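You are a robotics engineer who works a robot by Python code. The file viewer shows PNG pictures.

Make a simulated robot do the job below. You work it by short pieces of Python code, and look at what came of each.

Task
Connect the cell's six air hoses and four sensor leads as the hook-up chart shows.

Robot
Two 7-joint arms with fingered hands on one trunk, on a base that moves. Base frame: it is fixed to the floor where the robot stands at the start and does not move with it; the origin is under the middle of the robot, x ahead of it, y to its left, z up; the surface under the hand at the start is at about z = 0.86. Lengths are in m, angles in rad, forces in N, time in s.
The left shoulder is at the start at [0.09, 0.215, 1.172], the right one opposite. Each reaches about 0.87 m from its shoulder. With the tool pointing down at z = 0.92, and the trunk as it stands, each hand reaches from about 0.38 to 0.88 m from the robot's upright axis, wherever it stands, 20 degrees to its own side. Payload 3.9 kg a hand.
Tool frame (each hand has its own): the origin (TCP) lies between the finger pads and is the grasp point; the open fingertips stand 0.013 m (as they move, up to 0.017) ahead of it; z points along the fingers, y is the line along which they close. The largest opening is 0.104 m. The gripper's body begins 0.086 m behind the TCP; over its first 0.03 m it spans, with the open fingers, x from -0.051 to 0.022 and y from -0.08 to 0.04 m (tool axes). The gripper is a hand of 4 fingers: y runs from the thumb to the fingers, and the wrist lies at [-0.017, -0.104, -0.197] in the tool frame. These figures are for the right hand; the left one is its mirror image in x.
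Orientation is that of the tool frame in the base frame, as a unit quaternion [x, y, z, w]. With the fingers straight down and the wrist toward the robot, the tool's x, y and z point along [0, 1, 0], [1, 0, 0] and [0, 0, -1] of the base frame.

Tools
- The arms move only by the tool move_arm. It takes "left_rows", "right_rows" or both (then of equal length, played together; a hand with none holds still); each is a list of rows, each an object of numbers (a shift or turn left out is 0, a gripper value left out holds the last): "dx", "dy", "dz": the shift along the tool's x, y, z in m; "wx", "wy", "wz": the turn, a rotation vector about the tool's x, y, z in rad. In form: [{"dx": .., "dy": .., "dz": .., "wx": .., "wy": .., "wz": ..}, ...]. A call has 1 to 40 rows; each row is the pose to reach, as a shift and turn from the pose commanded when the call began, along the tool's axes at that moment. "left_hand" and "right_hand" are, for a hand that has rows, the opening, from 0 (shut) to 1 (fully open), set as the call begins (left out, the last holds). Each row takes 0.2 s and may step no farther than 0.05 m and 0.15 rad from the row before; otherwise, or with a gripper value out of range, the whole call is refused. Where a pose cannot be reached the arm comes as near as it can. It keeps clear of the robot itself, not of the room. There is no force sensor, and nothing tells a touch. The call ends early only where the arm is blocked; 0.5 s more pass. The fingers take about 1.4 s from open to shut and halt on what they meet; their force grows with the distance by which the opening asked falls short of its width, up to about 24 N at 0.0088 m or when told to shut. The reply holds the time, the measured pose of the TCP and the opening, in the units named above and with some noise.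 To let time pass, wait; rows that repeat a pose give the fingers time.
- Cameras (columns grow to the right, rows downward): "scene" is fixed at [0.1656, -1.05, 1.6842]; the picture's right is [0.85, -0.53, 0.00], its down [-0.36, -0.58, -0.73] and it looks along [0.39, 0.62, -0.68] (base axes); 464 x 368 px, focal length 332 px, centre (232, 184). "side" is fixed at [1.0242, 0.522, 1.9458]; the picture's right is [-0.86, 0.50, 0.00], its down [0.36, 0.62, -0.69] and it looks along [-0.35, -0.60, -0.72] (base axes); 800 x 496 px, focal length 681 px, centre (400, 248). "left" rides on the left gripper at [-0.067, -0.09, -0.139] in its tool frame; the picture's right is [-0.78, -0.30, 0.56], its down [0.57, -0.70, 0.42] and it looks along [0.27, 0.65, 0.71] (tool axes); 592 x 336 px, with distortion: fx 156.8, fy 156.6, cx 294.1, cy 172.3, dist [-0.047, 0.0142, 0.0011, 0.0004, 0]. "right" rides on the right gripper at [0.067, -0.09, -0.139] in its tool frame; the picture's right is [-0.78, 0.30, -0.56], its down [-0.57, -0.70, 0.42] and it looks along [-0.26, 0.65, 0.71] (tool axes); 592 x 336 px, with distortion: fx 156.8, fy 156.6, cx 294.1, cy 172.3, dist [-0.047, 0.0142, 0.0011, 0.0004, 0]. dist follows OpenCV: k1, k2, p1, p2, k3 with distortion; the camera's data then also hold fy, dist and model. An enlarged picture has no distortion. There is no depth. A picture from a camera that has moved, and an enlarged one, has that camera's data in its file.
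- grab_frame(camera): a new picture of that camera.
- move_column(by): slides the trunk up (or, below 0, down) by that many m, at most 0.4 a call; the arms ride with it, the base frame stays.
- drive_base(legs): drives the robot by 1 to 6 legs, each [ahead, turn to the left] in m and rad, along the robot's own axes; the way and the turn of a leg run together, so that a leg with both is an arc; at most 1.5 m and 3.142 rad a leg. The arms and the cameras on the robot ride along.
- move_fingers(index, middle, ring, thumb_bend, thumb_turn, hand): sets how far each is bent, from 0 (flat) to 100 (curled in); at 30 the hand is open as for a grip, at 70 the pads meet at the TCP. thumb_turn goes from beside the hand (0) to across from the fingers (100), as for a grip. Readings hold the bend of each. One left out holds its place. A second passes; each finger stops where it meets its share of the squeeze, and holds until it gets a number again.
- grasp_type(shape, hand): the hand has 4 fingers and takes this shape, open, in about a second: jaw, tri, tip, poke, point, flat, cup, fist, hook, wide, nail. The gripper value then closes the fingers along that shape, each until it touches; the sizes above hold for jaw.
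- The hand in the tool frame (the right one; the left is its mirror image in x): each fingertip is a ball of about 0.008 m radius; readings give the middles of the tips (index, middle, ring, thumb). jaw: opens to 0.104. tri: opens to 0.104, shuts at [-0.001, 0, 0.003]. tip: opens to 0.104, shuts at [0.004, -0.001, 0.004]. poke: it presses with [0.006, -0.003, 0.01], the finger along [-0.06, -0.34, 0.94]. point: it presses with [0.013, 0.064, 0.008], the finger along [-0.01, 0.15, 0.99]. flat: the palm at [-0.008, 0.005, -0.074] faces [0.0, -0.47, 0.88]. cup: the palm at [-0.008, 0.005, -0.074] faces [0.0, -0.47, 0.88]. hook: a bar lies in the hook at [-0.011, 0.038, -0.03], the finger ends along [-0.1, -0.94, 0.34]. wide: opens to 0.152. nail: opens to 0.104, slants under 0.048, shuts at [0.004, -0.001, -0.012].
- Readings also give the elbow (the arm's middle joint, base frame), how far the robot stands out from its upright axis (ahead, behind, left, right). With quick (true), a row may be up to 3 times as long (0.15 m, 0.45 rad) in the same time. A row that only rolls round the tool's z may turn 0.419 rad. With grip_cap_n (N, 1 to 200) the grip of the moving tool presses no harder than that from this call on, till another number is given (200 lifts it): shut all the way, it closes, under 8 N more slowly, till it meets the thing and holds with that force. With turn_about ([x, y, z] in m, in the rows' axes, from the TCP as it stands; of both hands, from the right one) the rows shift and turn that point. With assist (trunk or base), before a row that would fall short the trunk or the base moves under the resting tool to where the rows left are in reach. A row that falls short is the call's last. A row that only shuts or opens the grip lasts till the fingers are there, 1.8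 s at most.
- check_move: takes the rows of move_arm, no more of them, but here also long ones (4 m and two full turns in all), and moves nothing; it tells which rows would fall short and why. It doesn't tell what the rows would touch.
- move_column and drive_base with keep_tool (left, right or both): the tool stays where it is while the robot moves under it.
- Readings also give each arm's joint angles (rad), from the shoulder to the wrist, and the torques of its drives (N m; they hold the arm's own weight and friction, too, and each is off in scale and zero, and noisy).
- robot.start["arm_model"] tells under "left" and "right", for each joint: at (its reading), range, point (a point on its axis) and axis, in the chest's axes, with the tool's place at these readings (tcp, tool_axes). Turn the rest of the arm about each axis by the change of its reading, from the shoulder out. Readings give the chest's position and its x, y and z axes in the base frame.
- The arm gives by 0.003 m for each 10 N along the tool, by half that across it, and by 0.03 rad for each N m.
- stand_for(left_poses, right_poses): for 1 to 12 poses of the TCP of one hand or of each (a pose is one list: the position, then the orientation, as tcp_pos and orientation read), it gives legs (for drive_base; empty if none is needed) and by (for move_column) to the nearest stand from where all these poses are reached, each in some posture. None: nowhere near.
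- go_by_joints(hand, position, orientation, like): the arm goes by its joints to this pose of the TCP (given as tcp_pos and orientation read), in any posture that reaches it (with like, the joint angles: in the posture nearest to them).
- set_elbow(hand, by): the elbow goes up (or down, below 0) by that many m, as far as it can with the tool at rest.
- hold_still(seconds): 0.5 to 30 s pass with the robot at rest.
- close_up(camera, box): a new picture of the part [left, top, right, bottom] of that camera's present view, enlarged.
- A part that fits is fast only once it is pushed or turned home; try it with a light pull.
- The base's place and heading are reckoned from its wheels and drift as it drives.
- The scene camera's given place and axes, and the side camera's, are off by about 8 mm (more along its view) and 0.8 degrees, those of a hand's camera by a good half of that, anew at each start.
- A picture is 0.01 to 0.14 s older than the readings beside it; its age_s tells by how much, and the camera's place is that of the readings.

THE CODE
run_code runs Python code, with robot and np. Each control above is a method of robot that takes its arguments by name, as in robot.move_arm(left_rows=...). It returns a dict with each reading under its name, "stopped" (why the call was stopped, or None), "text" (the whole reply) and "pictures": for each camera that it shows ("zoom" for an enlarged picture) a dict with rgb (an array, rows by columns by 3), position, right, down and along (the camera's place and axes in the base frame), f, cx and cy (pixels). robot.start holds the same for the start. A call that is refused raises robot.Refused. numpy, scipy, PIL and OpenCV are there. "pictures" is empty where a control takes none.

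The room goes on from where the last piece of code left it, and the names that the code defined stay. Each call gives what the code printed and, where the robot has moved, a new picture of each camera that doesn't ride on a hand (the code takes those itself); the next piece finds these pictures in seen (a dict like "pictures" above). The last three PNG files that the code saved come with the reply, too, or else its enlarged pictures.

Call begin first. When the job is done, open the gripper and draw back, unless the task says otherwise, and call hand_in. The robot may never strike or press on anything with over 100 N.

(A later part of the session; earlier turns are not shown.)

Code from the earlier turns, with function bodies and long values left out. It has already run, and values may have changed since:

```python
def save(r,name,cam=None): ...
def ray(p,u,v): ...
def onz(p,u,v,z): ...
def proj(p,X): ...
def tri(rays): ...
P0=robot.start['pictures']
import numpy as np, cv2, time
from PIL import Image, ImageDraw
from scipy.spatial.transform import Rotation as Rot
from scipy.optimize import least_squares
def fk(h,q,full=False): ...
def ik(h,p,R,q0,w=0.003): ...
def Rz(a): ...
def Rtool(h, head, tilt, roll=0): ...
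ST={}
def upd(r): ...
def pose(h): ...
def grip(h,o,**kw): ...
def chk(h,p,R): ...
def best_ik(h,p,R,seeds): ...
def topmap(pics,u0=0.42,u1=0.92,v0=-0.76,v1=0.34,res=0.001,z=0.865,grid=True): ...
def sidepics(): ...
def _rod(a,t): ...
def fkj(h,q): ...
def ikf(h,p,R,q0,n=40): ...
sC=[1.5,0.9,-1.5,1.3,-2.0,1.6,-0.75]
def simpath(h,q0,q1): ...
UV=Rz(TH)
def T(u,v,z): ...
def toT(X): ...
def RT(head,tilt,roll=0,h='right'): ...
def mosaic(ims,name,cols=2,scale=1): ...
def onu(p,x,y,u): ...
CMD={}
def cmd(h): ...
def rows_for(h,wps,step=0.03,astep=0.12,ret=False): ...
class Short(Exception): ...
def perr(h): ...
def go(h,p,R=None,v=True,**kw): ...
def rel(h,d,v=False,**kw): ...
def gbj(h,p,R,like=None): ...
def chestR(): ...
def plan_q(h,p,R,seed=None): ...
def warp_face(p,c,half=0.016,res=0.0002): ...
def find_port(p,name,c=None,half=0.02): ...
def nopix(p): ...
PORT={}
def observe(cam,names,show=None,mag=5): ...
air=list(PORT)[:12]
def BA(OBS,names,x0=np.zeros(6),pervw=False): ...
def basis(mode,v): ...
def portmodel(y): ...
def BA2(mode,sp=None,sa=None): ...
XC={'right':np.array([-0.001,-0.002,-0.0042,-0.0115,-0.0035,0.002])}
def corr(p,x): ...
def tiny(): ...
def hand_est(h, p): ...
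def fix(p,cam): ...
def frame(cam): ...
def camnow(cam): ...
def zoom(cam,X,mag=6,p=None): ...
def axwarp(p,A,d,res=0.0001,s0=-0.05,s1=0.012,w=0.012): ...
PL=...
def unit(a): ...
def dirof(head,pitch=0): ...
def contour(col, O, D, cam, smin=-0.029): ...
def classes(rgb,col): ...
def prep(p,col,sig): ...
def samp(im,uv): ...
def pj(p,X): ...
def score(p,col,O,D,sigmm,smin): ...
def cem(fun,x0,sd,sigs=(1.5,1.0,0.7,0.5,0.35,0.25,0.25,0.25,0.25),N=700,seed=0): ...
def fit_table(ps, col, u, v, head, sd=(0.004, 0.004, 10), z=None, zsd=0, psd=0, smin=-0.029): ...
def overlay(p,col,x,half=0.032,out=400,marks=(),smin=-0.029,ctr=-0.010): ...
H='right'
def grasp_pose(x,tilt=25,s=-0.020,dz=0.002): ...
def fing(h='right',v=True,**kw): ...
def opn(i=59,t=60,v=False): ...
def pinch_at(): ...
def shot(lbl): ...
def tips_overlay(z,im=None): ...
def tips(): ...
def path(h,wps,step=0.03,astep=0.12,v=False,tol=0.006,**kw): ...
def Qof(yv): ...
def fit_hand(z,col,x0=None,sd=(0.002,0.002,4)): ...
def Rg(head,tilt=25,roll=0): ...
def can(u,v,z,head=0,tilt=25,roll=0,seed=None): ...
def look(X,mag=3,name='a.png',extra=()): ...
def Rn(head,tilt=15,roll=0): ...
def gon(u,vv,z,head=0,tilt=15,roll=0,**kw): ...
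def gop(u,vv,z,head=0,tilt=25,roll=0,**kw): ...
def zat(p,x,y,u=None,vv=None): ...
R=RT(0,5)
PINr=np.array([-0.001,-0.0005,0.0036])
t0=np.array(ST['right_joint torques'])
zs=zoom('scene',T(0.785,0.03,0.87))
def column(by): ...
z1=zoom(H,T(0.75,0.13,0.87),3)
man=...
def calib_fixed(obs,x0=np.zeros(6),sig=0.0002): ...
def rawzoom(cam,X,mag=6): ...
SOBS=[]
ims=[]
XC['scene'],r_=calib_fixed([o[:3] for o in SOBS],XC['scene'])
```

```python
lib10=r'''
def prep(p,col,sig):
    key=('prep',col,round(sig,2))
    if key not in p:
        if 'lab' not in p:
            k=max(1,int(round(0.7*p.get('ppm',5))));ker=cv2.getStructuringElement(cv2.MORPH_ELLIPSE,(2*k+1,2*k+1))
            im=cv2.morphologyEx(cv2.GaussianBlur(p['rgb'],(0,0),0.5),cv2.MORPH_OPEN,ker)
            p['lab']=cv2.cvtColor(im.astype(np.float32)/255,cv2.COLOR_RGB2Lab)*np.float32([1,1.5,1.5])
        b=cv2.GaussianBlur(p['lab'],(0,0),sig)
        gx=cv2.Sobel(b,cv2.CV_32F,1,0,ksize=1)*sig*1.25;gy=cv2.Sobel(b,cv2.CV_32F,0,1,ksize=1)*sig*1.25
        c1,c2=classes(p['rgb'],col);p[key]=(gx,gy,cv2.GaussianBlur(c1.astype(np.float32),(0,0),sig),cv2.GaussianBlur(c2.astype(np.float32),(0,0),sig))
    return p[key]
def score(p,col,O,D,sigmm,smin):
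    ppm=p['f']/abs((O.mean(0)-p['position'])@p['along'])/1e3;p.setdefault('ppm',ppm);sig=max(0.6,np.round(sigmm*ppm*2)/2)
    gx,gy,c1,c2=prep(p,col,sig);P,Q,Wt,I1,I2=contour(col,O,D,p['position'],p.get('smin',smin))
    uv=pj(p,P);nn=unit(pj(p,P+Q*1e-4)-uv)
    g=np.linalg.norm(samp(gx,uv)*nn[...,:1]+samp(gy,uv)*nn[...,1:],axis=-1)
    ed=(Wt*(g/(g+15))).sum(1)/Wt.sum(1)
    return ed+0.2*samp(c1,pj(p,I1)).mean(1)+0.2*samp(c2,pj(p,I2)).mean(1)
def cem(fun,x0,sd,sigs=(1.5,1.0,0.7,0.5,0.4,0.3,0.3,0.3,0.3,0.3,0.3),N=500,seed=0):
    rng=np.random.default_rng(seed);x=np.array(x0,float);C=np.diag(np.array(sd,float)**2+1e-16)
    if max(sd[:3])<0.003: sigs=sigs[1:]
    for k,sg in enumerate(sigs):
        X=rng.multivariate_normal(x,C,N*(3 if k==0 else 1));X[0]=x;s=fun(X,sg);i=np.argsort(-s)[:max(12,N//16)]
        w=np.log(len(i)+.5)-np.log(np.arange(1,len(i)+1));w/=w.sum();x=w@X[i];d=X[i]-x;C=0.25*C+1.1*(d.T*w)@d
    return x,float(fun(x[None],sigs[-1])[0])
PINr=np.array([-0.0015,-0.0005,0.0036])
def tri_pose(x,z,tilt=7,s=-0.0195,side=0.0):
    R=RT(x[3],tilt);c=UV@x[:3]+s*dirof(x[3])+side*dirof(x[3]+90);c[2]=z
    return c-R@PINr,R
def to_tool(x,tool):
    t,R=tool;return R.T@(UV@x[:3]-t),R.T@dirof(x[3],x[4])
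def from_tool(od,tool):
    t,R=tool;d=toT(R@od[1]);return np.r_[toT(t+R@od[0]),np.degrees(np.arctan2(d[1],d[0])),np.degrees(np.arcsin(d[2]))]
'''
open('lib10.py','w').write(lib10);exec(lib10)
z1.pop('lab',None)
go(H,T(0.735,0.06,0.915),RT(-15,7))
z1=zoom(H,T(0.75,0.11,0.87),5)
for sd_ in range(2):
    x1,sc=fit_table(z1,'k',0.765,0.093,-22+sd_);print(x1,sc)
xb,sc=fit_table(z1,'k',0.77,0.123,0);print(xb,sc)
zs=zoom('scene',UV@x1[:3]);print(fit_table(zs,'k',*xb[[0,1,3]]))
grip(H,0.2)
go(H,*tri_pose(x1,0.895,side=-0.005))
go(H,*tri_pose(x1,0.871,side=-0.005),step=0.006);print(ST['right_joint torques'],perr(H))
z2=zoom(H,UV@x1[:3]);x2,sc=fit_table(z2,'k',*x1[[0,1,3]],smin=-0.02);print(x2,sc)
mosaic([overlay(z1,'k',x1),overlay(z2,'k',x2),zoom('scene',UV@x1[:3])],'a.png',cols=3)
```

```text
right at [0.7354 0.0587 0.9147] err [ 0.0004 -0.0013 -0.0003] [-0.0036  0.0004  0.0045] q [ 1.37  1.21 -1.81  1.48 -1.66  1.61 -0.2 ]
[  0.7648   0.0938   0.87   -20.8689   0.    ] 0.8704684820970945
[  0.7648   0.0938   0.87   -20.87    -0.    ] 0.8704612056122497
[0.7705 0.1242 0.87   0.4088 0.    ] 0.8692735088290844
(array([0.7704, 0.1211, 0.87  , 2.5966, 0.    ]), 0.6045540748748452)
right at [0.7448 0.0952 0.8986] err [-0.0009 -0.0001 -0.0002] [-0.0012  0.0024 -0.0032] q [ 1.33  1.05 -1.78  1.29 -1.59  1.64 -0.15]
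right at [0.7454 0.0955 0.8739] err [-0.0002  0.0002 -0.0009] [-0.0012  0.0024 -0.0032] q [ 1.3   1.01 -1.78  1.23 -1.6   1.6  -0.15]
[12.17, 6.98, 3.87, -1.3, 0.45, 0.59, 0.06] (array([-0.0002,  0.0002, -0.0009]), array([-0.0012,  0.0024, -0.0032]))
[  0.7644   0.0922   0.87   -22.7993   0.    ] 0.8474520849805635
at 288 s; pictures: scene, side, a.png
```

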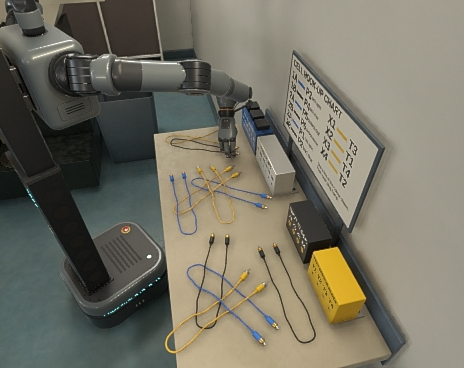

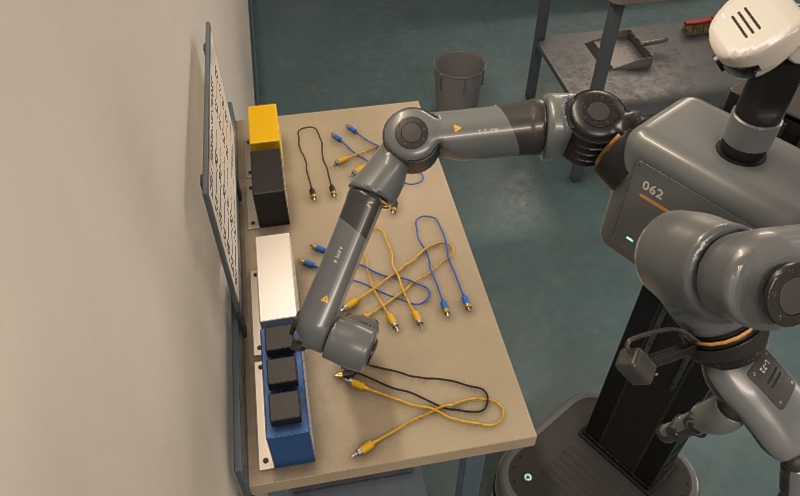

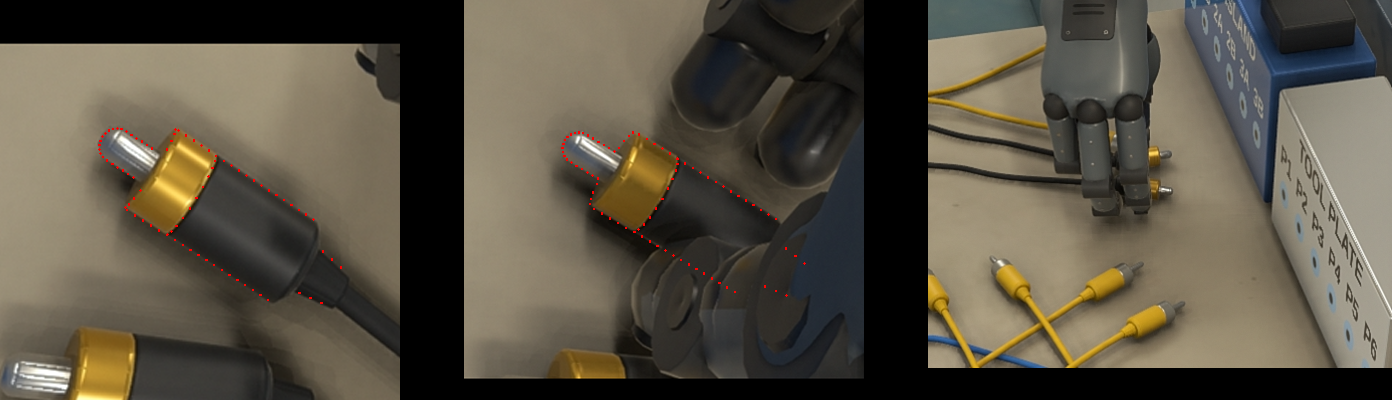

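```python
ZP=0.8683
x2,sc=fit_table(z2,'k',*x1[[0,1,3]],smin=-0.02);print(x2,sc)
go(H,*tri_pose(x2,0.8685,side=-0.001),step=0.006);print(ST['right_joint torques'],perr(H))
grip(H,0.0,grip_cap_n=5);print(ST['right_gripper_width'],ST['right_fingertips'])
z3=zoom(H,UV@x2[:3]);x3,sc=fit_table(z3,'k',*x2[[0,1,3]],smin=-0.016);print(x3,sc);OD=to_tool(x3,z3['tool']);print(OD)
grip(H,0.0,grip_cap_n=14);print(ST['right_gripper_width'],ST['right_fingertips'])
rel(H,[0,0,0.033],step=0.008);print(ST['right_gripper_width'],ST['right_fingertips'])
def fit_held(col,OD,sd=(0.002,0.002,0.002,3,5),scene=True,zh=None):
    x0=from_tool(OD,cmd(H))
    if zh is None: zh=zoom(H,UV@x0[:3])
    zh['smin']=-0.016;ps=[zh];x0=from_tool(OD,zh['tool'])
    if scene: zs=zoom('scene',UV@x0[:3]);zs['smin']=-0.006;ps.append(zs)
    def fun(X,sg): return np.mean([score(p,col,X[:,:3]@UV.T,dirof(X[:,3],X[:,4]),max(sg,0.3),-0.016) for p in ps],0)-0.002*(((X-x0)/np.array(sd))**2).sum(1)
    x,sc=cem(fun,x0,sd)
    return x,sc,ps
x4,sc,ps=fit_held('k',OD);print(x4,sc,to_tool(x4,ps[0]['tool']))
mosaic([overlay(z3,'k',x3,smin=-0.016),overlay(ps[0],'k',x4,smin=-0.016),overlay(ps[1],'k',x4,smin=-0.006)],'a.png',cols=3)
```

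```text
[  0.7637   0.0915   0.8683 -22.6543   0.    ] 0.8581373114053223
right at [0.7456 0.0962 0.8735] err [-0.0006 -0.001   0.0012] [-0.0035  0.0018 -0.0001] q [ 1.29  1.   -1.78  1.21 -1.58  1.61 -0.14]
[11.41, 5.49, 3.59, -1.76, 0.5, 0.28, -0.04] (array([-0.0006, -0.001 ,  0.0012]), array([-0.0035,  0.0018, -0.0001]))
0.0105 [[0.0074, 0.012, 0.0041], [-0.0115, 0.0131, 0.0029], [-0.03, -0.0072, -0.0555], [0.0, -0.0133, 0.0029]]
[  0.7646   0.09     0.8683 -22.4859  -0.    ] 0.8677429087690942
(array([ 0.0192, -0.001 ,  0.0072]), array([ 0.9926, -0.0024,  0.1214]))
0.0081 [[0.0085, 0.0109, 0.004], [-0.011, 0.0122, 0.0033], [-0.0301, -0.0062, -0.0635], [0.0, -0.0133, 0.0029]]
0.0081 [[0.0072, 0.0102, 0.0038], [-0.011, 0.0122, 0.0033], [-0.0296, -0.0045, -0.0642], [0.0, -0.0133, 0.0029]]
Traceback (most recent call last):
  File "code50", line 17, in <module>
    x4,sc,ps=fit_held('k',OD);print(x4,sc,to_tool(x4,ps[0]['tool']))
             ~~~~~~~~^^^^^^^^
  File "code50", line 15, in fit_held
    x,sc=cem(fun,x0,sd)
         ~~~^^^^^^^^^^^
  File "code50", line 14, in fun
    def fun(X,sg): return np.mean([score(p,col,X[:,:3]@UV.T,dirof(X[:,3],X[:,4]),max(sg,0.3),-0.016) for p in ps],0)-0.002*(((X-x0)/np.array(sd))**2).sum(1)
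                                   ~~~~~^^^^^^^^^^^^^^^^^^^^^^^^^^^^^^^^^^^^^^^^^^^^^^^^^^^^^^^^^^^^
ValueError: need at least one array to stack
at 292 s; pictures: scene, side, 398_zoom.png, 401_zoom.png, 402_zoom.png
```

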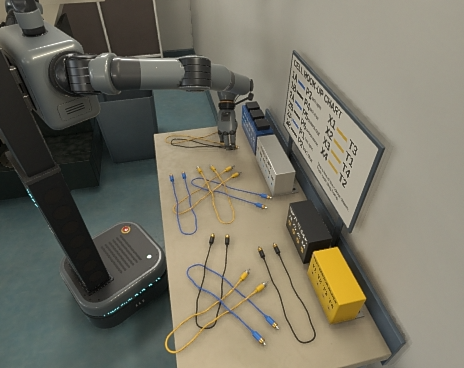

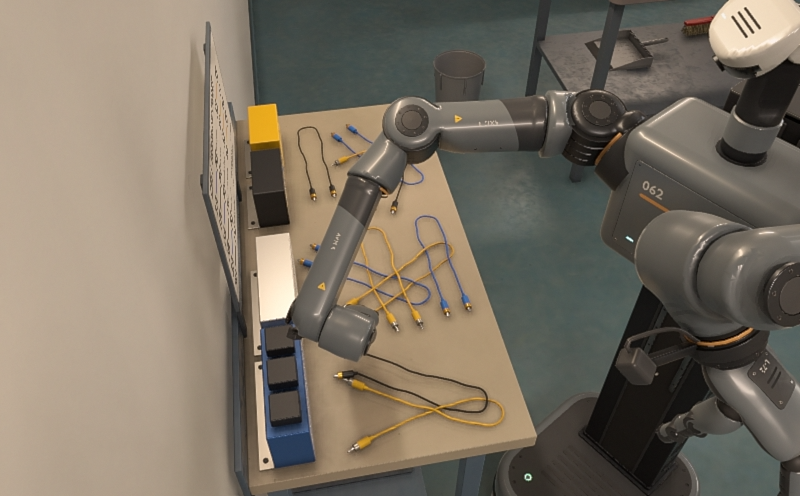

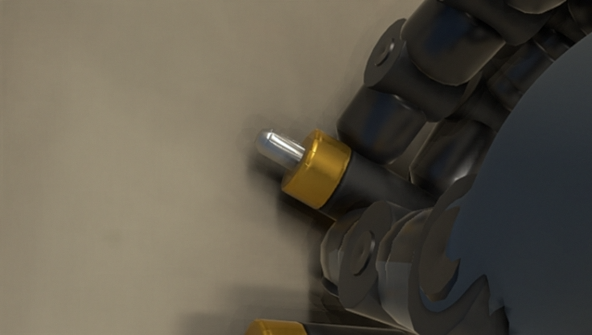

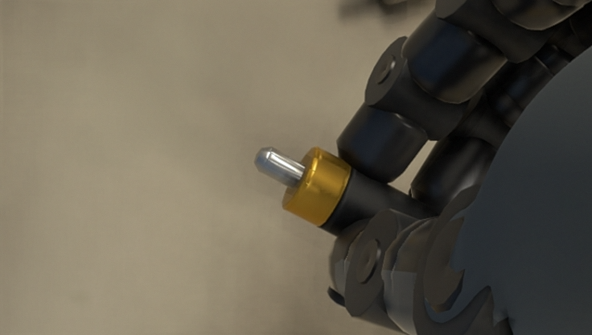

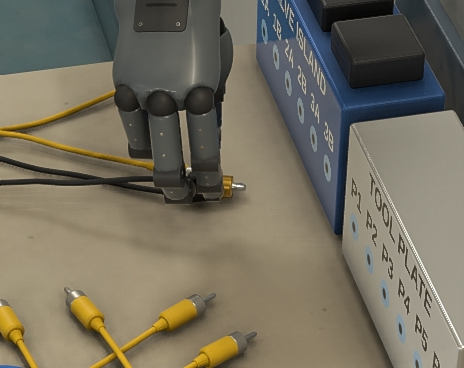

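```python
src=open('lib7.py').read().replace("np.arange(-0.010,max(smin,-0.027),-0.004)","np.arange(-0.010,min(-0.0101,max(smin,-0.027)),-0.004)")
i=src.index('def contour');j=src.index('def classes');exec(src[i:j]);open('lib7.py','w').write(src)
lib11=r'''
PHEAD=0.5
def fit_held(col,OD,sd=(0.002,0.002,0.002,3,5),scene=True,zh=None,fixcam=None):
    x0=from_tool(OD,cmd(H))
    if zh is None: zh=zoom(H,UV@x0[:3])
    if fixcam is not None: zh=fixcam(zh)
    zh['smin']=-0.016;ps=[zh];x0=from_tool(OD,zh['tool'])
    if scene: zs=zoom('scene',UV@x0[:3]);zs['smin']=-0.005;ps.append(zs)
    w=[1,0.7][:len(ps)]
    def fun(X,sg): return sum(a*score(p,col,X[:,:3]@UV.T,dirof(X[:,3],X[:,4]),max(sg,0.3),-0.016) for a,p in zip(w,ps))/sum(w)-0.002*(((X-x0)/np.array(sd))**2).sum(1)
    x,sc=cem(fun,x0,sd)
    return x,sc,ps
def tipof(col,x): return x[:3]+toT(dirof(x[3],x[4]))*PL['sen' if col=='y' else 'air']['lp']
def pose_for(OD,front,head=None,pitch=0,roll=0):
    # tool pose that puts the collar front at `front` with the plug along head/pitch
    head=PHEAD if head is None else head
    d=dirof(head,pitch);R=RT(head,7,roll);a=R@OD[1];ax=np.cross(a,d);R=Rot.from_rotvec(ax/max(np.linalg.norm(ax),1e-9)*np.arcsin(min(1,np.linalg.norm(ax)))).as_matrix()@R
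    return UV@np.array(front)-R@OD[0],R
def cam_on_ports(names,verbose=True):
    # small rigid correction of the hand camera from the ports it sees now
    obs=[];p0=camnow(H)
    todo=[n for n in names if toT(UV@PORT[n]-p0['position'])[0]>0.12*np.linalg.norm(UV@PORT[n]-p0['position'])]
    while todo:
        n0=todo[min(1,len(todo)-1)];z=zoom(H,UV@PORT[n0],6);done=[n0]
        for n in todo:
            o=find_port(z,n,half=0.016)
            if o is not None:
                done.append(n)
                if o['score']>0.85 and o['ringsd']<0.15: obs.append((z,n,o['uv']))
        todo=[n for n in todo if n not in done]
    c0=p0['position']
    def app(p,y):
        p=dict(p);Rr=Rot.from_rotvec(y[3:]).as_matrix();t,R=p['tool'];t0=t.copy()
        p['position']=t0+Rr@(p['position']-t0)+y[:3];p['tool']=(t0+y[:3],Rr@R)
        for k in ('right','down','along'): p[k]=Rr@p[k]
        return p
    if not obs: return None
    def f(y): return np.r_[np.ravel([(proj(app(z,y),UV@PORT[n])[0]-uv)/z['f']*np.linalg.norm(UV@PORT[n]-c0)/0.00012 for z,n,uv in obs]),y[:3]/0.001,y[3:]/0.004]
    s=least_squares(f,np.zeros(6),loss='soft_l1',f_scale=2)
    if verbose: print('ports',[n for _,n,_ in obs],'shift',toT(s.x[:3]),toT(s.x[3:]),'res %.2f'%(s.fun[:-6].std()*0.12))
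    return lambda p: app(p,s.x)
'''
open('lib11.py','w').write(lib11);exec(lib11)
x4,sc,ps=fit_held('k',OD);OD=to_tool(x4,ps[0]['tool']);print(x4,sc,OD)
go(H,*pose_for(OD,PORT['P4']+[-0.07,0,0.012]),step=0.015)
go(H,*pose_for(OD,PORT['P4']+[-0.07,0,0]),step=0.015)
fc=cam_on_ports(['P3','P4','P5','P6'])
x5,sc,ps2=fit_held('k',OD,fixcam=fc);print(x5,sc,x5[:3]-PORT['P4'],to_tool(x5,ps2[0]['tool']),ST['right_gripper_width'])
mosaic([overlay(ps[0],'k',x4,smin=-0.016),overlay(ps2[0],'k',x5,smin=-0.016),overlay(ps2[1],'k',x5,smin=-0.006)],'a.png',cols=3)
```

```text
[  0.7641   0.0908   0.8986 -20.8573  -1.0075] 0.7897516930049732 (array([ 0.0185, -0.0012,  0.0095]), array([ 0.9899, -0.0319,  0.1383]))
right at [ 0.7407 -0.0734  0.92  ] err [ 0.0001 -0.0003  0.0001] [-0.0006  0.0002 -0.0009] q [ 1.37  1.6  -1.91  1.73 -1.9   1.41 -0.47]
right at [ 0.7407 -0.0739  0.9066] err [ 0.0002 -0.0008 -0.0013] [-0.0026  0.0019 -0.005 ] q [ 1.35  1.57 -1.92  1.7  -1.9   1.39 -0.45]
ports ['P4', 'P5', 'P6', 'P3'] shift [-0.0011  0.0013  0.0003] [-0.0016 -0.0003  0.0002] res 0.02
[ 0.7599 -0.0722  0.9002 -0.2326  1.013 ] 0.7294982066106229 [-0.0703  0.0002 -0.0009] (array([ 0.019 , -0.0006,  0.01  ]), array([ 0.9925, -0.0215,  0.1202])) 0.0081
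at 295 s; pictures: scene, side, a.png
```

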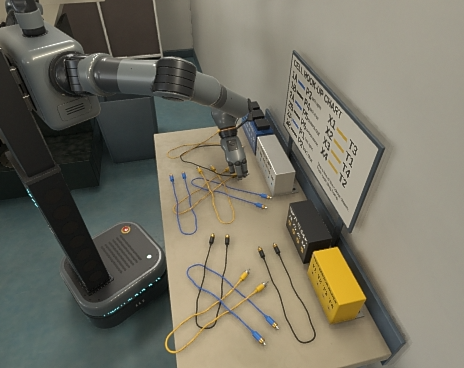

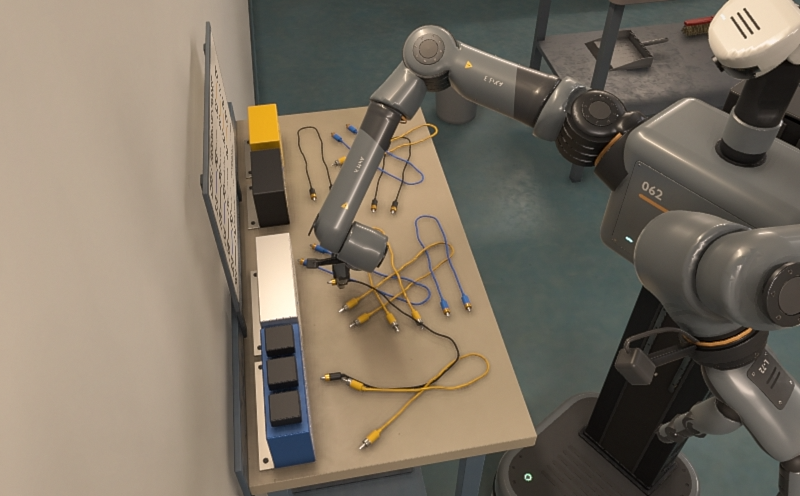

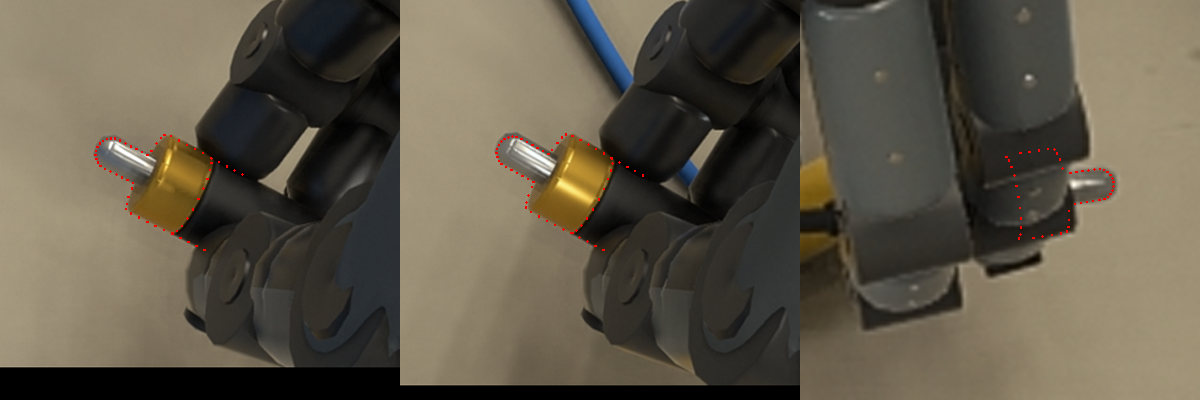

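```python
src=open('lib7.py').read();i=src.index('def contour');j=src.index('def classes')
cs=src[i:j].replace("def add(p,q,w): P.append(p);Q.append(q);Wt.append(w*one)","def add(p,q,w):\n        if smin>0: w=w*(((p-O)*D).sum(1)>smin)\n        P.append(p);Q.append(q);Wt.append(w*one)").replace("np.arange(-0.001,max(smin,-0.0281),-0.0015)","np.arange(-0.001,min(-0.0011,max(smin,-0.0281)),-0.0015)")
exec(cs);open('lib7.py','w').write(src[:i]+cs+src[j:])
lib12=r'''
def score(p,col,O,D,sigmm,smin):
    ppm=p['f']/abs((O.mean(0)-p['position'])@p['along'])/1e3;p.setdefault('ppm',ppm);sig=max(0.6,np.round(sigmm*ppm*2)/2);smin=p.get('smin',smin)
    gx,gy,c1,c2=prep(p,col,sig);P,Q,Wt,I1,I2=contour(col,O,D,p['position'],smin)
    k=Wt.max(0)>0;P,Q,Wt=P[:,k],Q[:,k],Wt[:,k]
    uv=pj(p,P);nn=unit(pj(p,P+Q*1e-4)-uv)
    g=np.linalg.norm(samp(gx,uv)*nn[...,:1]+samp(gy,uv)*nn[...,1:],axis=-1)
    ed=(Wt*(g/(g+15))).sum(1)/Wt.sum(1)
    if smin>0: return ed
    return ed+0.2*samp(c1,pj(p,I1)).mean(1)+0.2*samp(c2,pj(p,I2)).mean(1)
def crop(p,X,half=0.016,out=400,marks=(),col=None,x=None,smin=0.001,axis=None):
    c=proj(p,X)[0];hp=half*p['f']/abs((X-p['position'])@p['along']);k=out/(2*hp)
    M=np.array([[k,0,out/2-k*(c[0]-.5)-.5],[0,k,out/2-k*(c[1]-.5)-.5]]);im=Image.fromarray(cv2.warpAffine(p['rgb'],M,(out,out),flags=cv2.INTER_CUBIC));dr=ImageDraw.Draw(im)
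    if x is not None:
        P,Q,Wt,_,_=contour(col,(UV@x[:3])[None],dirof(x[3],x[4])[None],p['position'],smin)
        for a in (pj(p,P)[0][Wt[0]>0]-c)*k+out/2: dr.ellipse([a[0]-1,a[1]-1,a[0]+.5,a[1]+.5],fill='red')
    for Y in marks:
        a=(proj(p,Y)[0]-c)*k+out/2;dr.line([a[0]-4,a[1],a[0]+4,a[1]],fill='lime');dr.line([a[0],a[1]-4,a[0],a[1]+4],fill='lime')
    return im
'''
open('lib12.py','w').write(lib12);exec(lib12)
lib11=lib11.replace("zs['smin']=-0.005","zs['smin']=0.002");open('lib11.py','w').write(lib11);exec(lib11)
x5,sc,ps2=fit_held('k',OD,fixcam=fc);print(x5,sc,x5[:3]-PORT['P4'])
ODc=to_tool(x5,cmd(H))   # relative to the commanded pose: takes in the arm's present offset
Pn=PORT['P4'];n_=toT(dirof(PHEAD))
go(H,*pose_for(ODc,Pn-0.03*n_),step=0.01)
go(H,*pose_for(ODc,Pn-0.012*n_),step=0.006)
x6,sc,ps3=fit_held('k',ODc);print(x6,sc,tipof('k',x6)-Pn)
zd=zoom('side',UV@Pn)
mk=[UV@(Pn-s*n_) for s in (0,0.005,0.01)]
mosaic([crop(ps3[0],UV@Pn,0.025,marks=mk,col='k',x=x6,smin=-0.016),crop(ps3[1],UV@Pn,marks=mk,col='k',x=x6),crop(zd,UV@Pn,0.05)],'a.png',cols=3)
```

```text
[ 0.7601 -0.0722  0.9007 -3.2025  0.3469] 0.7101118584683669 [-0.0702  0.0001 -0.0004]
right at [ 0.782  -0.0744  0.9078] err [ 0.0012  0.0003 -0.0007] [-0.0037  0.0003  0.0014] q [ 1.34  1.52 -1.89  1.57 -1.9   1.35 -0.6 ]
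right at [ 0.798  -0.073   0.9081] err [-0.0009  0.0016 -0.0004] [-0.0037  0.0003  0.0014] q [ 1.33  1.49 -1.88  1.5  -1.88  1.34 -0.64]
[ 0.8176 -0.0716  0.9016  2.724  -2.6819] 0.6016836443100094 [-0.0039  0.0012  0.0001]
at 298 s; pictures: scene, side, a.png
```

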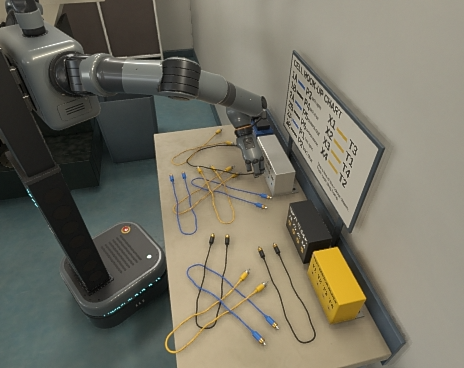

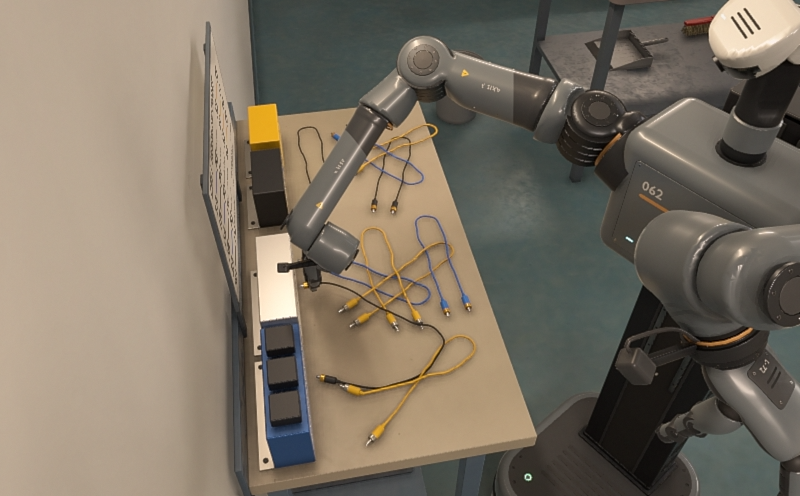

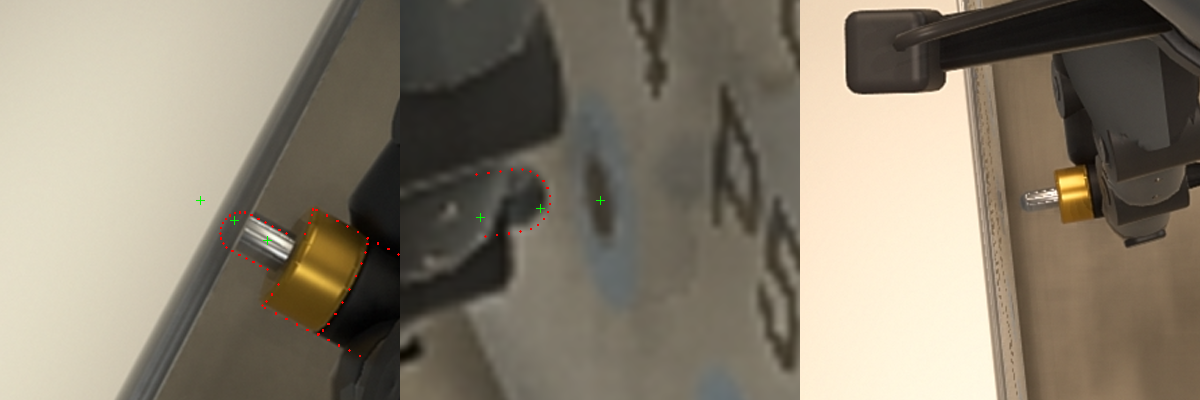

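```python
tip=Pn+[-0.0039,0.0010,0.0002];t,R=cmd(H);dT=unit(np.array([0.9925,-0.008,0.125]))
ODc=(R.T@(UV@tip-t)-0.0087*dT,dT);print(ODc)
def jac_force(tq):
    e,B,J,pts=fkj(H,ST['right_joint angles']);C=chestR()
    w=1/np.array([0.4,0.5,0.2,0.25,0.06,0.08,0.05]);F=np.linalg.lstsq(J[:3].T*w[:,None],tq*w,rcond=None)[0];return toT(C@F)
go(H,*pose_for(ODc,Pn-0.012*n_),step=0.006)
t0=np.array(ST['right_joint torques']);ims=[]
for s in (-0.009,-0.007,-0.005,-0.003):
    go(H,*pose_for(ODc,Pn+s*n_),step=0.002,v=False,tol=0.01);tq=np.array(ST['right_joint torques'])-t0
    print(s,perr(H)[0],'F',np.round(jac_force(tq),1),ST['right_gripper_width'])
    ims.append(crop(zoom('side',UV@Pn),UV@Pn+[0,0,-0.005],0.025,out=300))
    if perr(H)[0][0]<-0.003: break
mosaic(ims,'a.png',cols=4)
```

```text
(array([ 0.0178, -0.002 ,  0.0097]), array([ 0.9921, -0.008 ,  0.125 ]))
right at [ 0.7985 -0.0745  0.9074] err [-0.0009  0.     -0.0011] [-0.0001 -0.0007 -0.0021] q [ 1.32  1.48 -1.88  1.47 -1.85  1.36 -0.63]
-0.009 [-0.0008  0.0009 -0.0002] F [ 0.4 -0.2 -0. ] 0.0081
-0.007 [-0.0024  0.0001  0.0007] F [ 0.4 -0.2 -1.2] 0.0069
-0.005 [-0.0002  0.0012 -0.0005] F [ 0.4 -0.3 -0.8] 0.0001
-0.003 [-0.0019  0.0003  0.0003] F [ 0.6 -0.  -1.3] 0.0001
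at 302 s; pictures: scene, side, a.png
```

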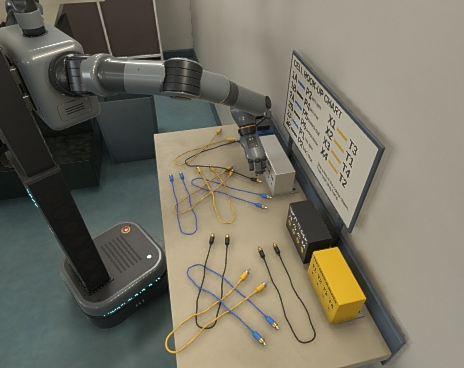

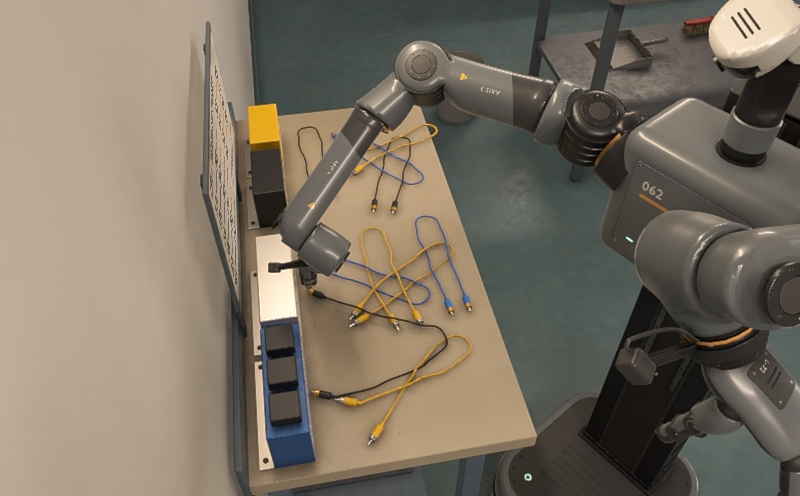

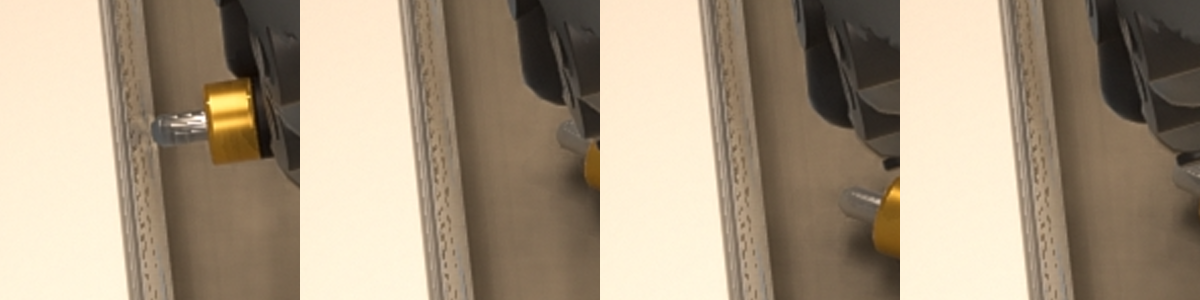

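```python
rel(H,[-0.04,0,0.03],step=0.015)
upd(robot.grasp_type(shape='nail',hand=H));grip(H,0.22)
def park():
    go(H,T(0.66,-0.33,1.12),RT(10,10),v=False)
print(plan_q(H,T(0.66,-0.33,1.12),RT(10,10))[:3])
park()
def smap(v0=-0.76,v1=0.34,res=0.001,name='a.png'): topmap(sidepics(),v0=v0,v1=v1,res=res,z=0.866).save(name)
smap(v0=-0.35)
```

```text
(array([ 1.0251,  2.5656, -1.5312,  1.9404, -1.7221,  1.0519, -1.4664]), np.float64(0.05927937322092244), np.float64(0.0))
at 314 s; pictures: scene, side, a.png
```

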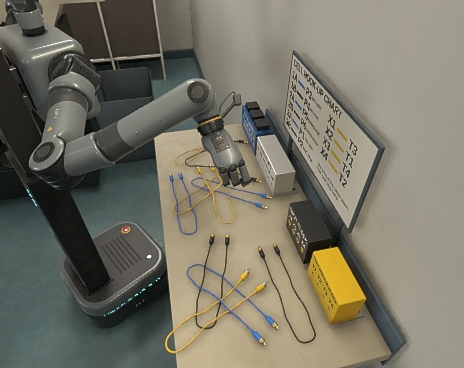

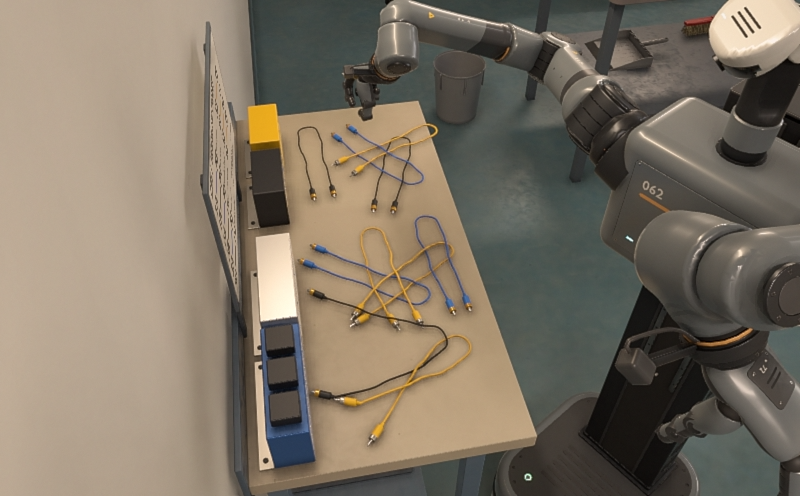

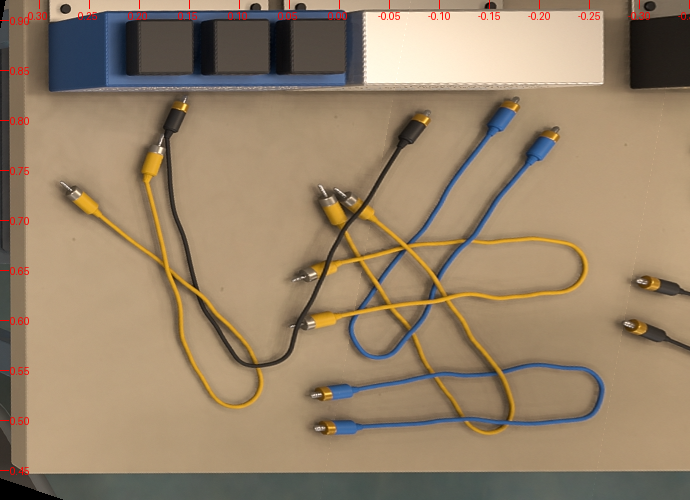

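```python
lib13=r'''
PINn=np.array([0.0045,-0.001,-0.0127]);NY=12
HS=np.array([[.009,.020,-.012,.008],[.011,.034,-.012,.008],[.011,.046,-.034,.009],[.011,.040,-.055,.009],[.011,.035,-.075,.012],
 [.001,-.021,-.013,.0085],[.001,-.042,-.017,.0095],[.003,-.046,-.033,.0095],[.003,-.047,-.048,.012],[.004,-.047,-.062,.014],[.005,-.047,-.076,.016],[.004,-.05,-.092,.018],[-.005,-.055,-.115,.03],
 [-.011,.033,-.031,.011],[-.031,.03,-.035,.011],[-.011,.005,-.033,.01],[-.031,.005,-.037,.01],[.07,-.097,-.152,.02],[.035,-.08,-.145,.01],[-.017,-.104,-.197,.05]])
BOX=[(0.0005,0.075,0.062,0.292,0.960),(0.013,0.07,0.07,0.27,0.978),(0.0005,0.075,-0.172,0.06,0.960),(0.0005,0.075,-0.46,-0.292,0.975),(0.0005,0.075,-0.65,-0.47,0.975),(0.085,0.3,-0.8,0.4,1.6)]
def clear(p,R):
    c=(p+HS[:,:3]@R.T)@UV;best=(9,0)
    du=c[:,0]-np.interp(-c[:,1],FACE[0],FACE[1])
    for u0,u1,v0,v1,z1 in BOX:
        d=np.linalg.norm(np.stack([np.maximum(np.maximum(u0-du,du-u1),0),np.maximum(np.maximum(v0+DV-c[:,1],c[:,1]-v1-DV),0),np.maximum(c[:,2]-z1,0)],1),axis=1)-HS[:,3]
        if d.min()<best[0]: best=(round(float(d.min()),4),int(d.argmin()))
    return best
DV=0
def nail_pose(x,z,tilt=7,s=-0.0215,off=0,side=0.0,roll=0):
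    R=RT(x[3]-NY+off,tilt,roll);c=UV@np.array(x[:3])+s*dirof(x[3])+side*dirof(x[3]+90);c[2]=z
    return c-R@PINn,R
def Q(): return np.round(ST['right_joint angles'],2)
'''
open('lib13.py','w').write(lib13);exec(lib13)
FACE=([-0.263,0.14,0.65],[0.8272,0.8308,0.8355])
print(Q())
xk=np.array([0.805,-0.083,ZP,-38,0])
for off in (0,10,20,28): print(off,clear(*nail_pose(xk,0.868,off=off)))
p,R=nail_pose([0.77,-0.10,0,-10],0.98,tilt=15)
print(plan_q(H,p,R,sC)[:3]);simpath(H,Q(),plan_q(H,p,R,sC)[0])
```

```text
[-0.96  1.01  1.27  1.93 -2.32  1.72 -1.73]
0 (-0.0129, 12)
10 (-0.0044, 12)
20 (0.0051, 12)
28 (0.013, 12)
(array([ 1.2322,  1.6625, -1.6559,  1.6851, -1.8391,  1.6085, -0.2501]), np.float64(3.554447978966673e-16), np.float64(0.3985818471968172))
0.00 tcp [ 0.6616 -0.3288  1.1226] wrist [ 0.5931 -0.2349  1.3131] elb [ 0.2684 -0.2993  1.2205]
0.12 tcp [ 0.7116 -0.2118  1.0473] wrist [ 0.6443 -0.1648  1.2548] elb [ 0.3311 -0.2891  1.188 ]
0.25 tcp [ 0.7337 -0.0992  1.002 ] wrist [ 0.6762 -0.0817  1.217 ] elb [ 0.392  -0.2695  1.1748]
0.38 tcp [ 0.7355 -0.0135  0.9743] wrist [ 0.6896 -0.0048  1.1926] elb [ 0.4456 -0.2457  1.1797]
0.50 tcp [0.7303 0.0342 0.9556] wrist [0.6923 0.0522 1.1748] elb [ 0.4882 -0.2223  1.1994]
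0.62 tcp [0.7294 0.0428 0.9442] wrist [0.6939 0.0828 1.1609] elb [ 0.5176 -0.203   1.2296]
0.75 tcp [0.7362 0.0177 0.9423] wrist [0.7006 0.0861 1.1517] elb [ 0.5332 -0.1906  1.2651]
0.88 tcp [ 0.7454 -0.0322  0.951 ] wrist [0.7124 0.0651 1.1491] elb [ 0.5357 -0.1862  1.3007]
1.00 tcp [ 0.7474 -0.0968  0.9666] wrist [0.7244 0.0252 1.152 ] elb [ 0.5271 -0.1898  1.3313]
at 314 s; pictures: none, as the robot has not moved
```

```python
p,R=nail_pose([0.73,-0.11,0,-10],1.04,tilt=15)
gbj(H,p,R,plan_q(H,p,R,sC)[0])
go(H,*nail_pose([0.775,-0.12,0,-10],0.93,tilt=15))
z1=zoom(H,UV@xk[:3],5);x1,sc=fit_table(z1,'k',*xk[[0,1,3]]);print(x1,sc)
mosaic([z1,overlay(z1,'k',x1,out=336)],'a.png')
print(clear(*nail_pose(x1,0.868,off=20)))
```

```text
right gbj [ 0.7076 -0.1067  1.0254] (array([ 0.0001,  0.0001, -0.0012]), array([0.0012, 0.0018, 0.0028])) [1.004, 1.866, -1.297, 1.908, -1.817, 1.735, -0.269]
right at [ 0.7536 -0.1177  0.9155] err [ 0.0011 -0.0009 -0.0011] [0.001  0.004  0.0053] q [ 0.88  1.6  -1.36  1.6  -1.93  1.56 -0.27]
[  0.8037  -0.0838   0.8683 -37.498   -0.    ] 0.8678520925869859
(0.0069, 12)
at 320 s; pictures: scene, side, a.png
```

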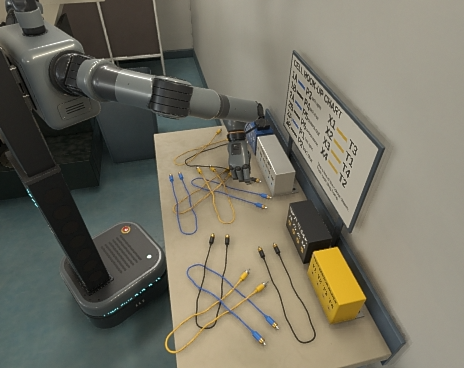

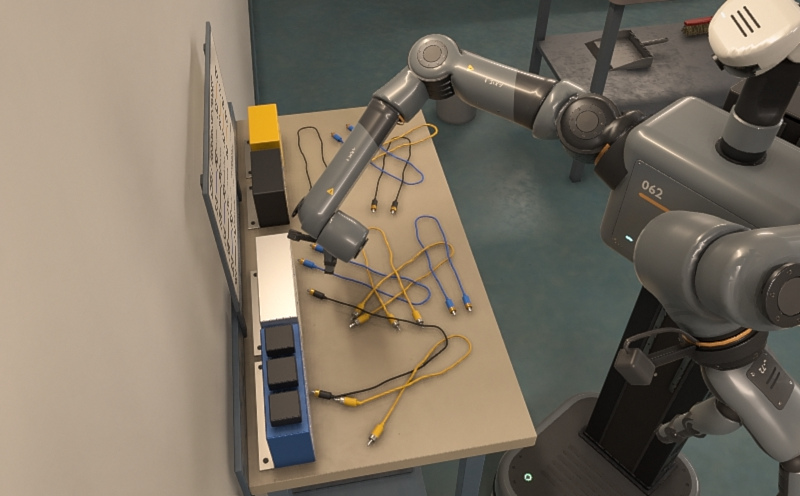

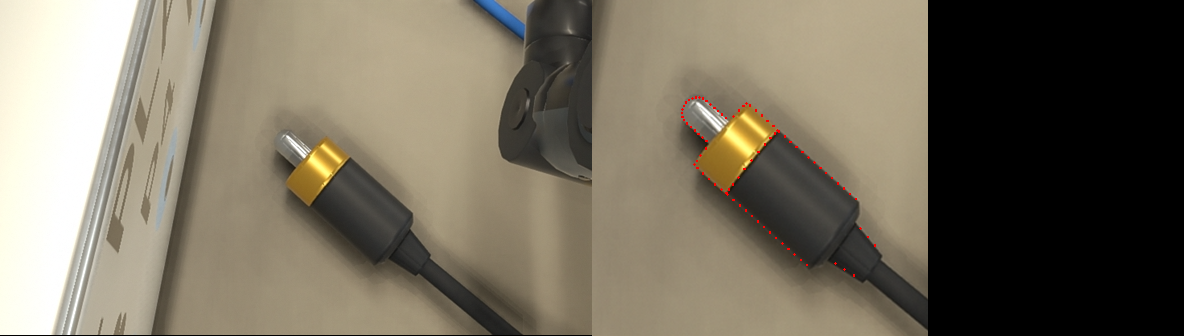

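```python
go(H,*nail_pose(x1,0.895,off=20,s=-0.02),v=False)
go(H,*nail_pose(x1,0.872,off=20,s=-0.02),step=0.008,v=False);t0=np.array(ST['right_joint torques'])
go(H,*nail_pose(x1,0.867,off=20,s=-0.02),step=0.003);print(jac_force(np.array(ST['right_joint torques'])-t0))
grip(H,0.0,grip_cap_n=5);print(ST['right_gripper_width'],tips().ravel())
rel(H,[-0.005,0,0.016],step=0.008);print(ST['right_gripper_width'],tips().ravel())
rel(H,[-0.03,0,0.016],step=0.008)
OD=(PINn+0.02*np.array([np.cos(0.2),-np.sin(0.2),0.1])+[0,0,0.004],unit(np.array([np.cos(0.2),-np.sin(0.2),0.1])))
x4,sc,ps=fit_held('k',OD,sd=(0.003,0.003,0.003,6,6));OD=to_tool(x4,ps[0]['tool']);print(x4,sc,OD,ST['right_gripper_width'])
ims=[overlay(ps[0],'k',x4,smin=-0.016),overlay(ps[1],'k',x4,smin=-0.006)]
grip(H,0.0,grip_cap_n=24)
x4,sc,ps=fit_held('k',OD,sd=(0.002,0.002,0.002,4,6));OD=to_tool(x4,ps[0]['tool']);print(x4,sc,OD,ST['right_gripper_width'],tips().ravel())
ims+=[overlay(ps[0],'k',x4,smin=-0.016),overlay(ps[1],'k',x4,smin=-0.006)]
mosaic(ims,'a.png',cols=4,scale=0.85)
```

```text
right at [ 0.7836 -0.0708  0.8556] err [-0.0013  0.0003  0.0018] [0.0031 0.0007 0.0022] q [ 0.88  1.26 -1.35  1.14 -1.83  1.6  -0.37]
[ 0.6468  0.1452 -1.5198]
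0.015 [ 0.008   0.0112 -0.0114  0.0006 -0.017  -0.0136]
0.0094 [ 0.0081  0.0103 -0.0121 -0.0005 -0.0158 -0.0134]
[  0.7719  -0.0772   0.899  -21.6894  -1.7723] 0.6938639385385047 (array([ 0.0243, -0.005 , -0.0094]), array([ 0.9795, -0.1338,  0.1506])) 0.0094
[  0.7724  -0.0741   0.8993 -14.8401  -1.6977] 0.6861249137415726 (array([ 0.0232, -0.0078, -0.0101]), array([ 0.9568, -0.2517,  0.1452])) 0.0075 [ 0.0074  0.0076 -0.0136 -0.0012 -0.014  -0.0136]
at 328 s; pictures: scene, side, a.png
```

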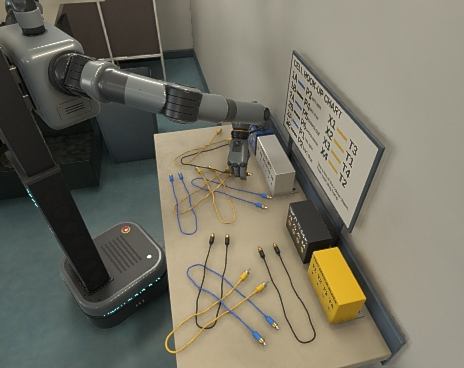

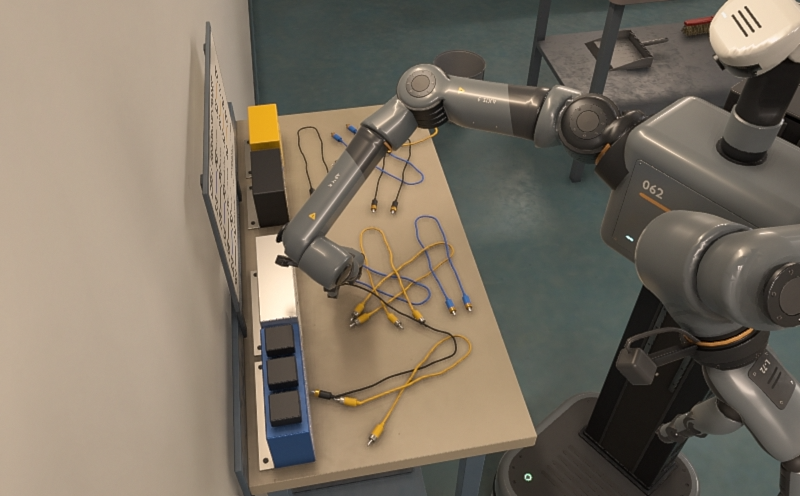

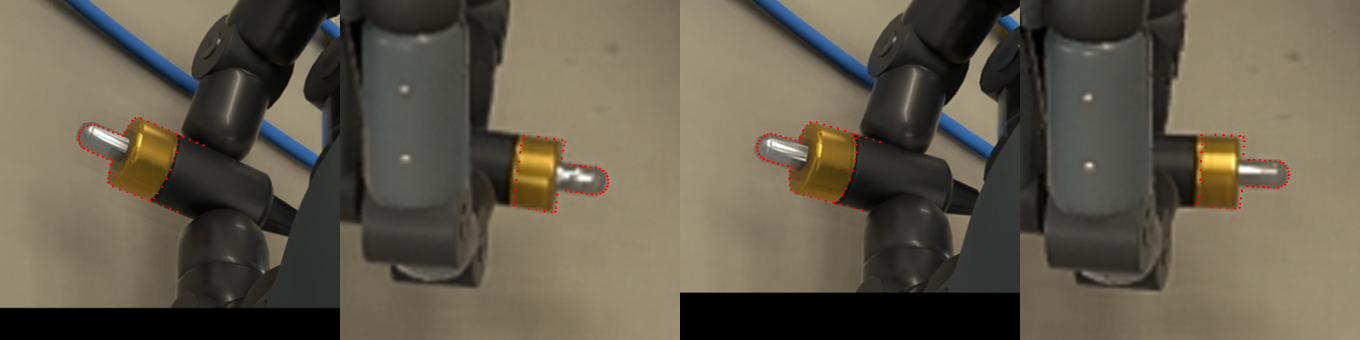

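```python
lib14=r'''
def fit_held(col,OD,sd=(0.002,0.002,0.002,3,5),ssmin=0.002,fixcam=None,cams=('right','scene'),pics=None):
    x0=from_tool(OD,cmd(H));ps=[]
    for i,c in enumerate(cams):
        z=zoom(c,UV@x0[:3]) if pics is None else pics[i]
        if c==H:
            if fixcam is not None: z=fixcam(z)
            z['smin']=-0.026;x0=from_tool(OD,z['tool'])
        else: z['smin']=ssmin if c=='scene' else -0.012
        ps.append(z)
    w=[1 if c==H else 0.7 for c in cams]
    def fun(X,sg): return sum(a*score(p,col,X[:,:3]@UV.T,dirof(X[:,3],X[:,4]),max(sg,0.3),-0.016) for a,p in zip(w,ps))/sum(w)-0.002*(((X-x0)/np.array(sd))**2).sum(1)
    x,sc=cem(fun,x0,sd)
    return x,sc,ps
def pose_for(OD,front,head=None,pitch=0,roll=0):
    head=PHEAD if head is None else head
    d=dirof(head,pitch);R=Rot.from_rotvec(d*np.radians(roll)).as_matrix()@RT(head-NY,7);a=R@OD[1];ax=np.cross(a,d);R=Rot.from_rotvec(ax/max(np.linalg.norm(ax),1e-9)*np.arcsin(min(1,np.linalg.norm(ax)))).as_matrix()@R
    return UV@np.array(front)-R@OD[0],R
def jac_force(tq):
    e,B,J,pts=fkj(H,ST['right_joint angles']);C=chestR()
    w=1/np.array([0.4,0.5,0.2,0.25,0.06,0.08,0.05]);F=np.linalg.lstsq(J[:3].T*w[:,None],tq*w,rcond=None)[0];return toT(C@F)
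def tq(): return np.array(ST['right_joint torques'])
def wid(): return ST['right_gripper_width']
'''
open('lib14.py','w').write(lib14);exec(lib14)
x4,sc,ps=fit_held('k',OD,sd=(0.001,0.001,0.001,3,3),ssmin=-0.014,pics=ps);OD=to_tool(x4,ps[0]['tool']);print(x4,sc,OD)
print(clear(*pose_for(OD,Pn)))
go(H,*pose_for(OD,Pn-0.075*n_),step=0.015)
fc=cam_on_ports(['P3','P4','P5','P6'])
x5,sc,ps2=fit_held('k',OD,sd=(0.0015,0.0015,0.0015,2,3),ssmin=-0.003,fixcam=fc);print(x5,sc,tipof('k',x5)-Pn,to_tool(x5,ps2[0]['tool']),wid())
ODc=to_tool(x5,cmd(H))
go(H,*pose_for(ODc,Pn-0.03*n_),step=0.01)
go(H,*pose_for(ODc,Pn-0.012*n_),step=0.006)
zs=zoom('scene',UV@Pn);zd=zoom('side',UV@Pn);xe=from_tool(ODc,cmd(H))
mosaic([overlay(ps2[0],'k',x5),overlay(ps2[1],'k',x5,smin=-0.003),crop(zs,UV@Pn,marks=mk,col='k',x=xe),crop(zd,UV@Pn,0.03)],'a.png',cols=4,scale=0.85)
```

```text
[  0.7722  -0.0742   0.8992 -14.5615  -0.2534] 0.8369576041612571 (array([ 0.0231, -0.0076, -0.01  ]), array([ 0.959 , -0.2566,  0.1201]))
(0.0002, 10)
right at [ 0.7311 -0.0739  0.8892] err [-0.0013  0.0011  0.0009] [ 0.0023 -0.0049  0.0022] q [ 0.86  1.51 -1.35  1.6  -1.92  1.56 -0.36]
ports ['P4', 'P5', 'P6', 'P3'] shift [-0.0002  0.0012  0.0004] [-0.0024 -0.0007  0.0009] res 0.02
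[ 0.7543 -0.0708  0.9017  1.6147 -1.3339] 0.8130448833484408 [-0.0672  0.0018  0.0004] (array([ 0.0231, -0.0082, -0.0095]), array([ 0.9508, -0.2731,  0.1465])) 0.0062
right at [ 0.7785 -0.0775  0.8868] err [-0.0001 -0.001  -0.0004] [-0.0013  0.0037  0.0001] q [ 0.89  1.42 -1.34  1.41 -1.93  1.57 -0.45]
right at [ 0.7957 -0.0756  0.8866] err [-0.0008  0.0007 -0.0006] [-0.005   0.0015 -0.0027] q [ 0.91  1.38 -1.34  1.32 -1.94  1.57 -0.5 ]
at 331 s; pictures: scene, side, a.png
```

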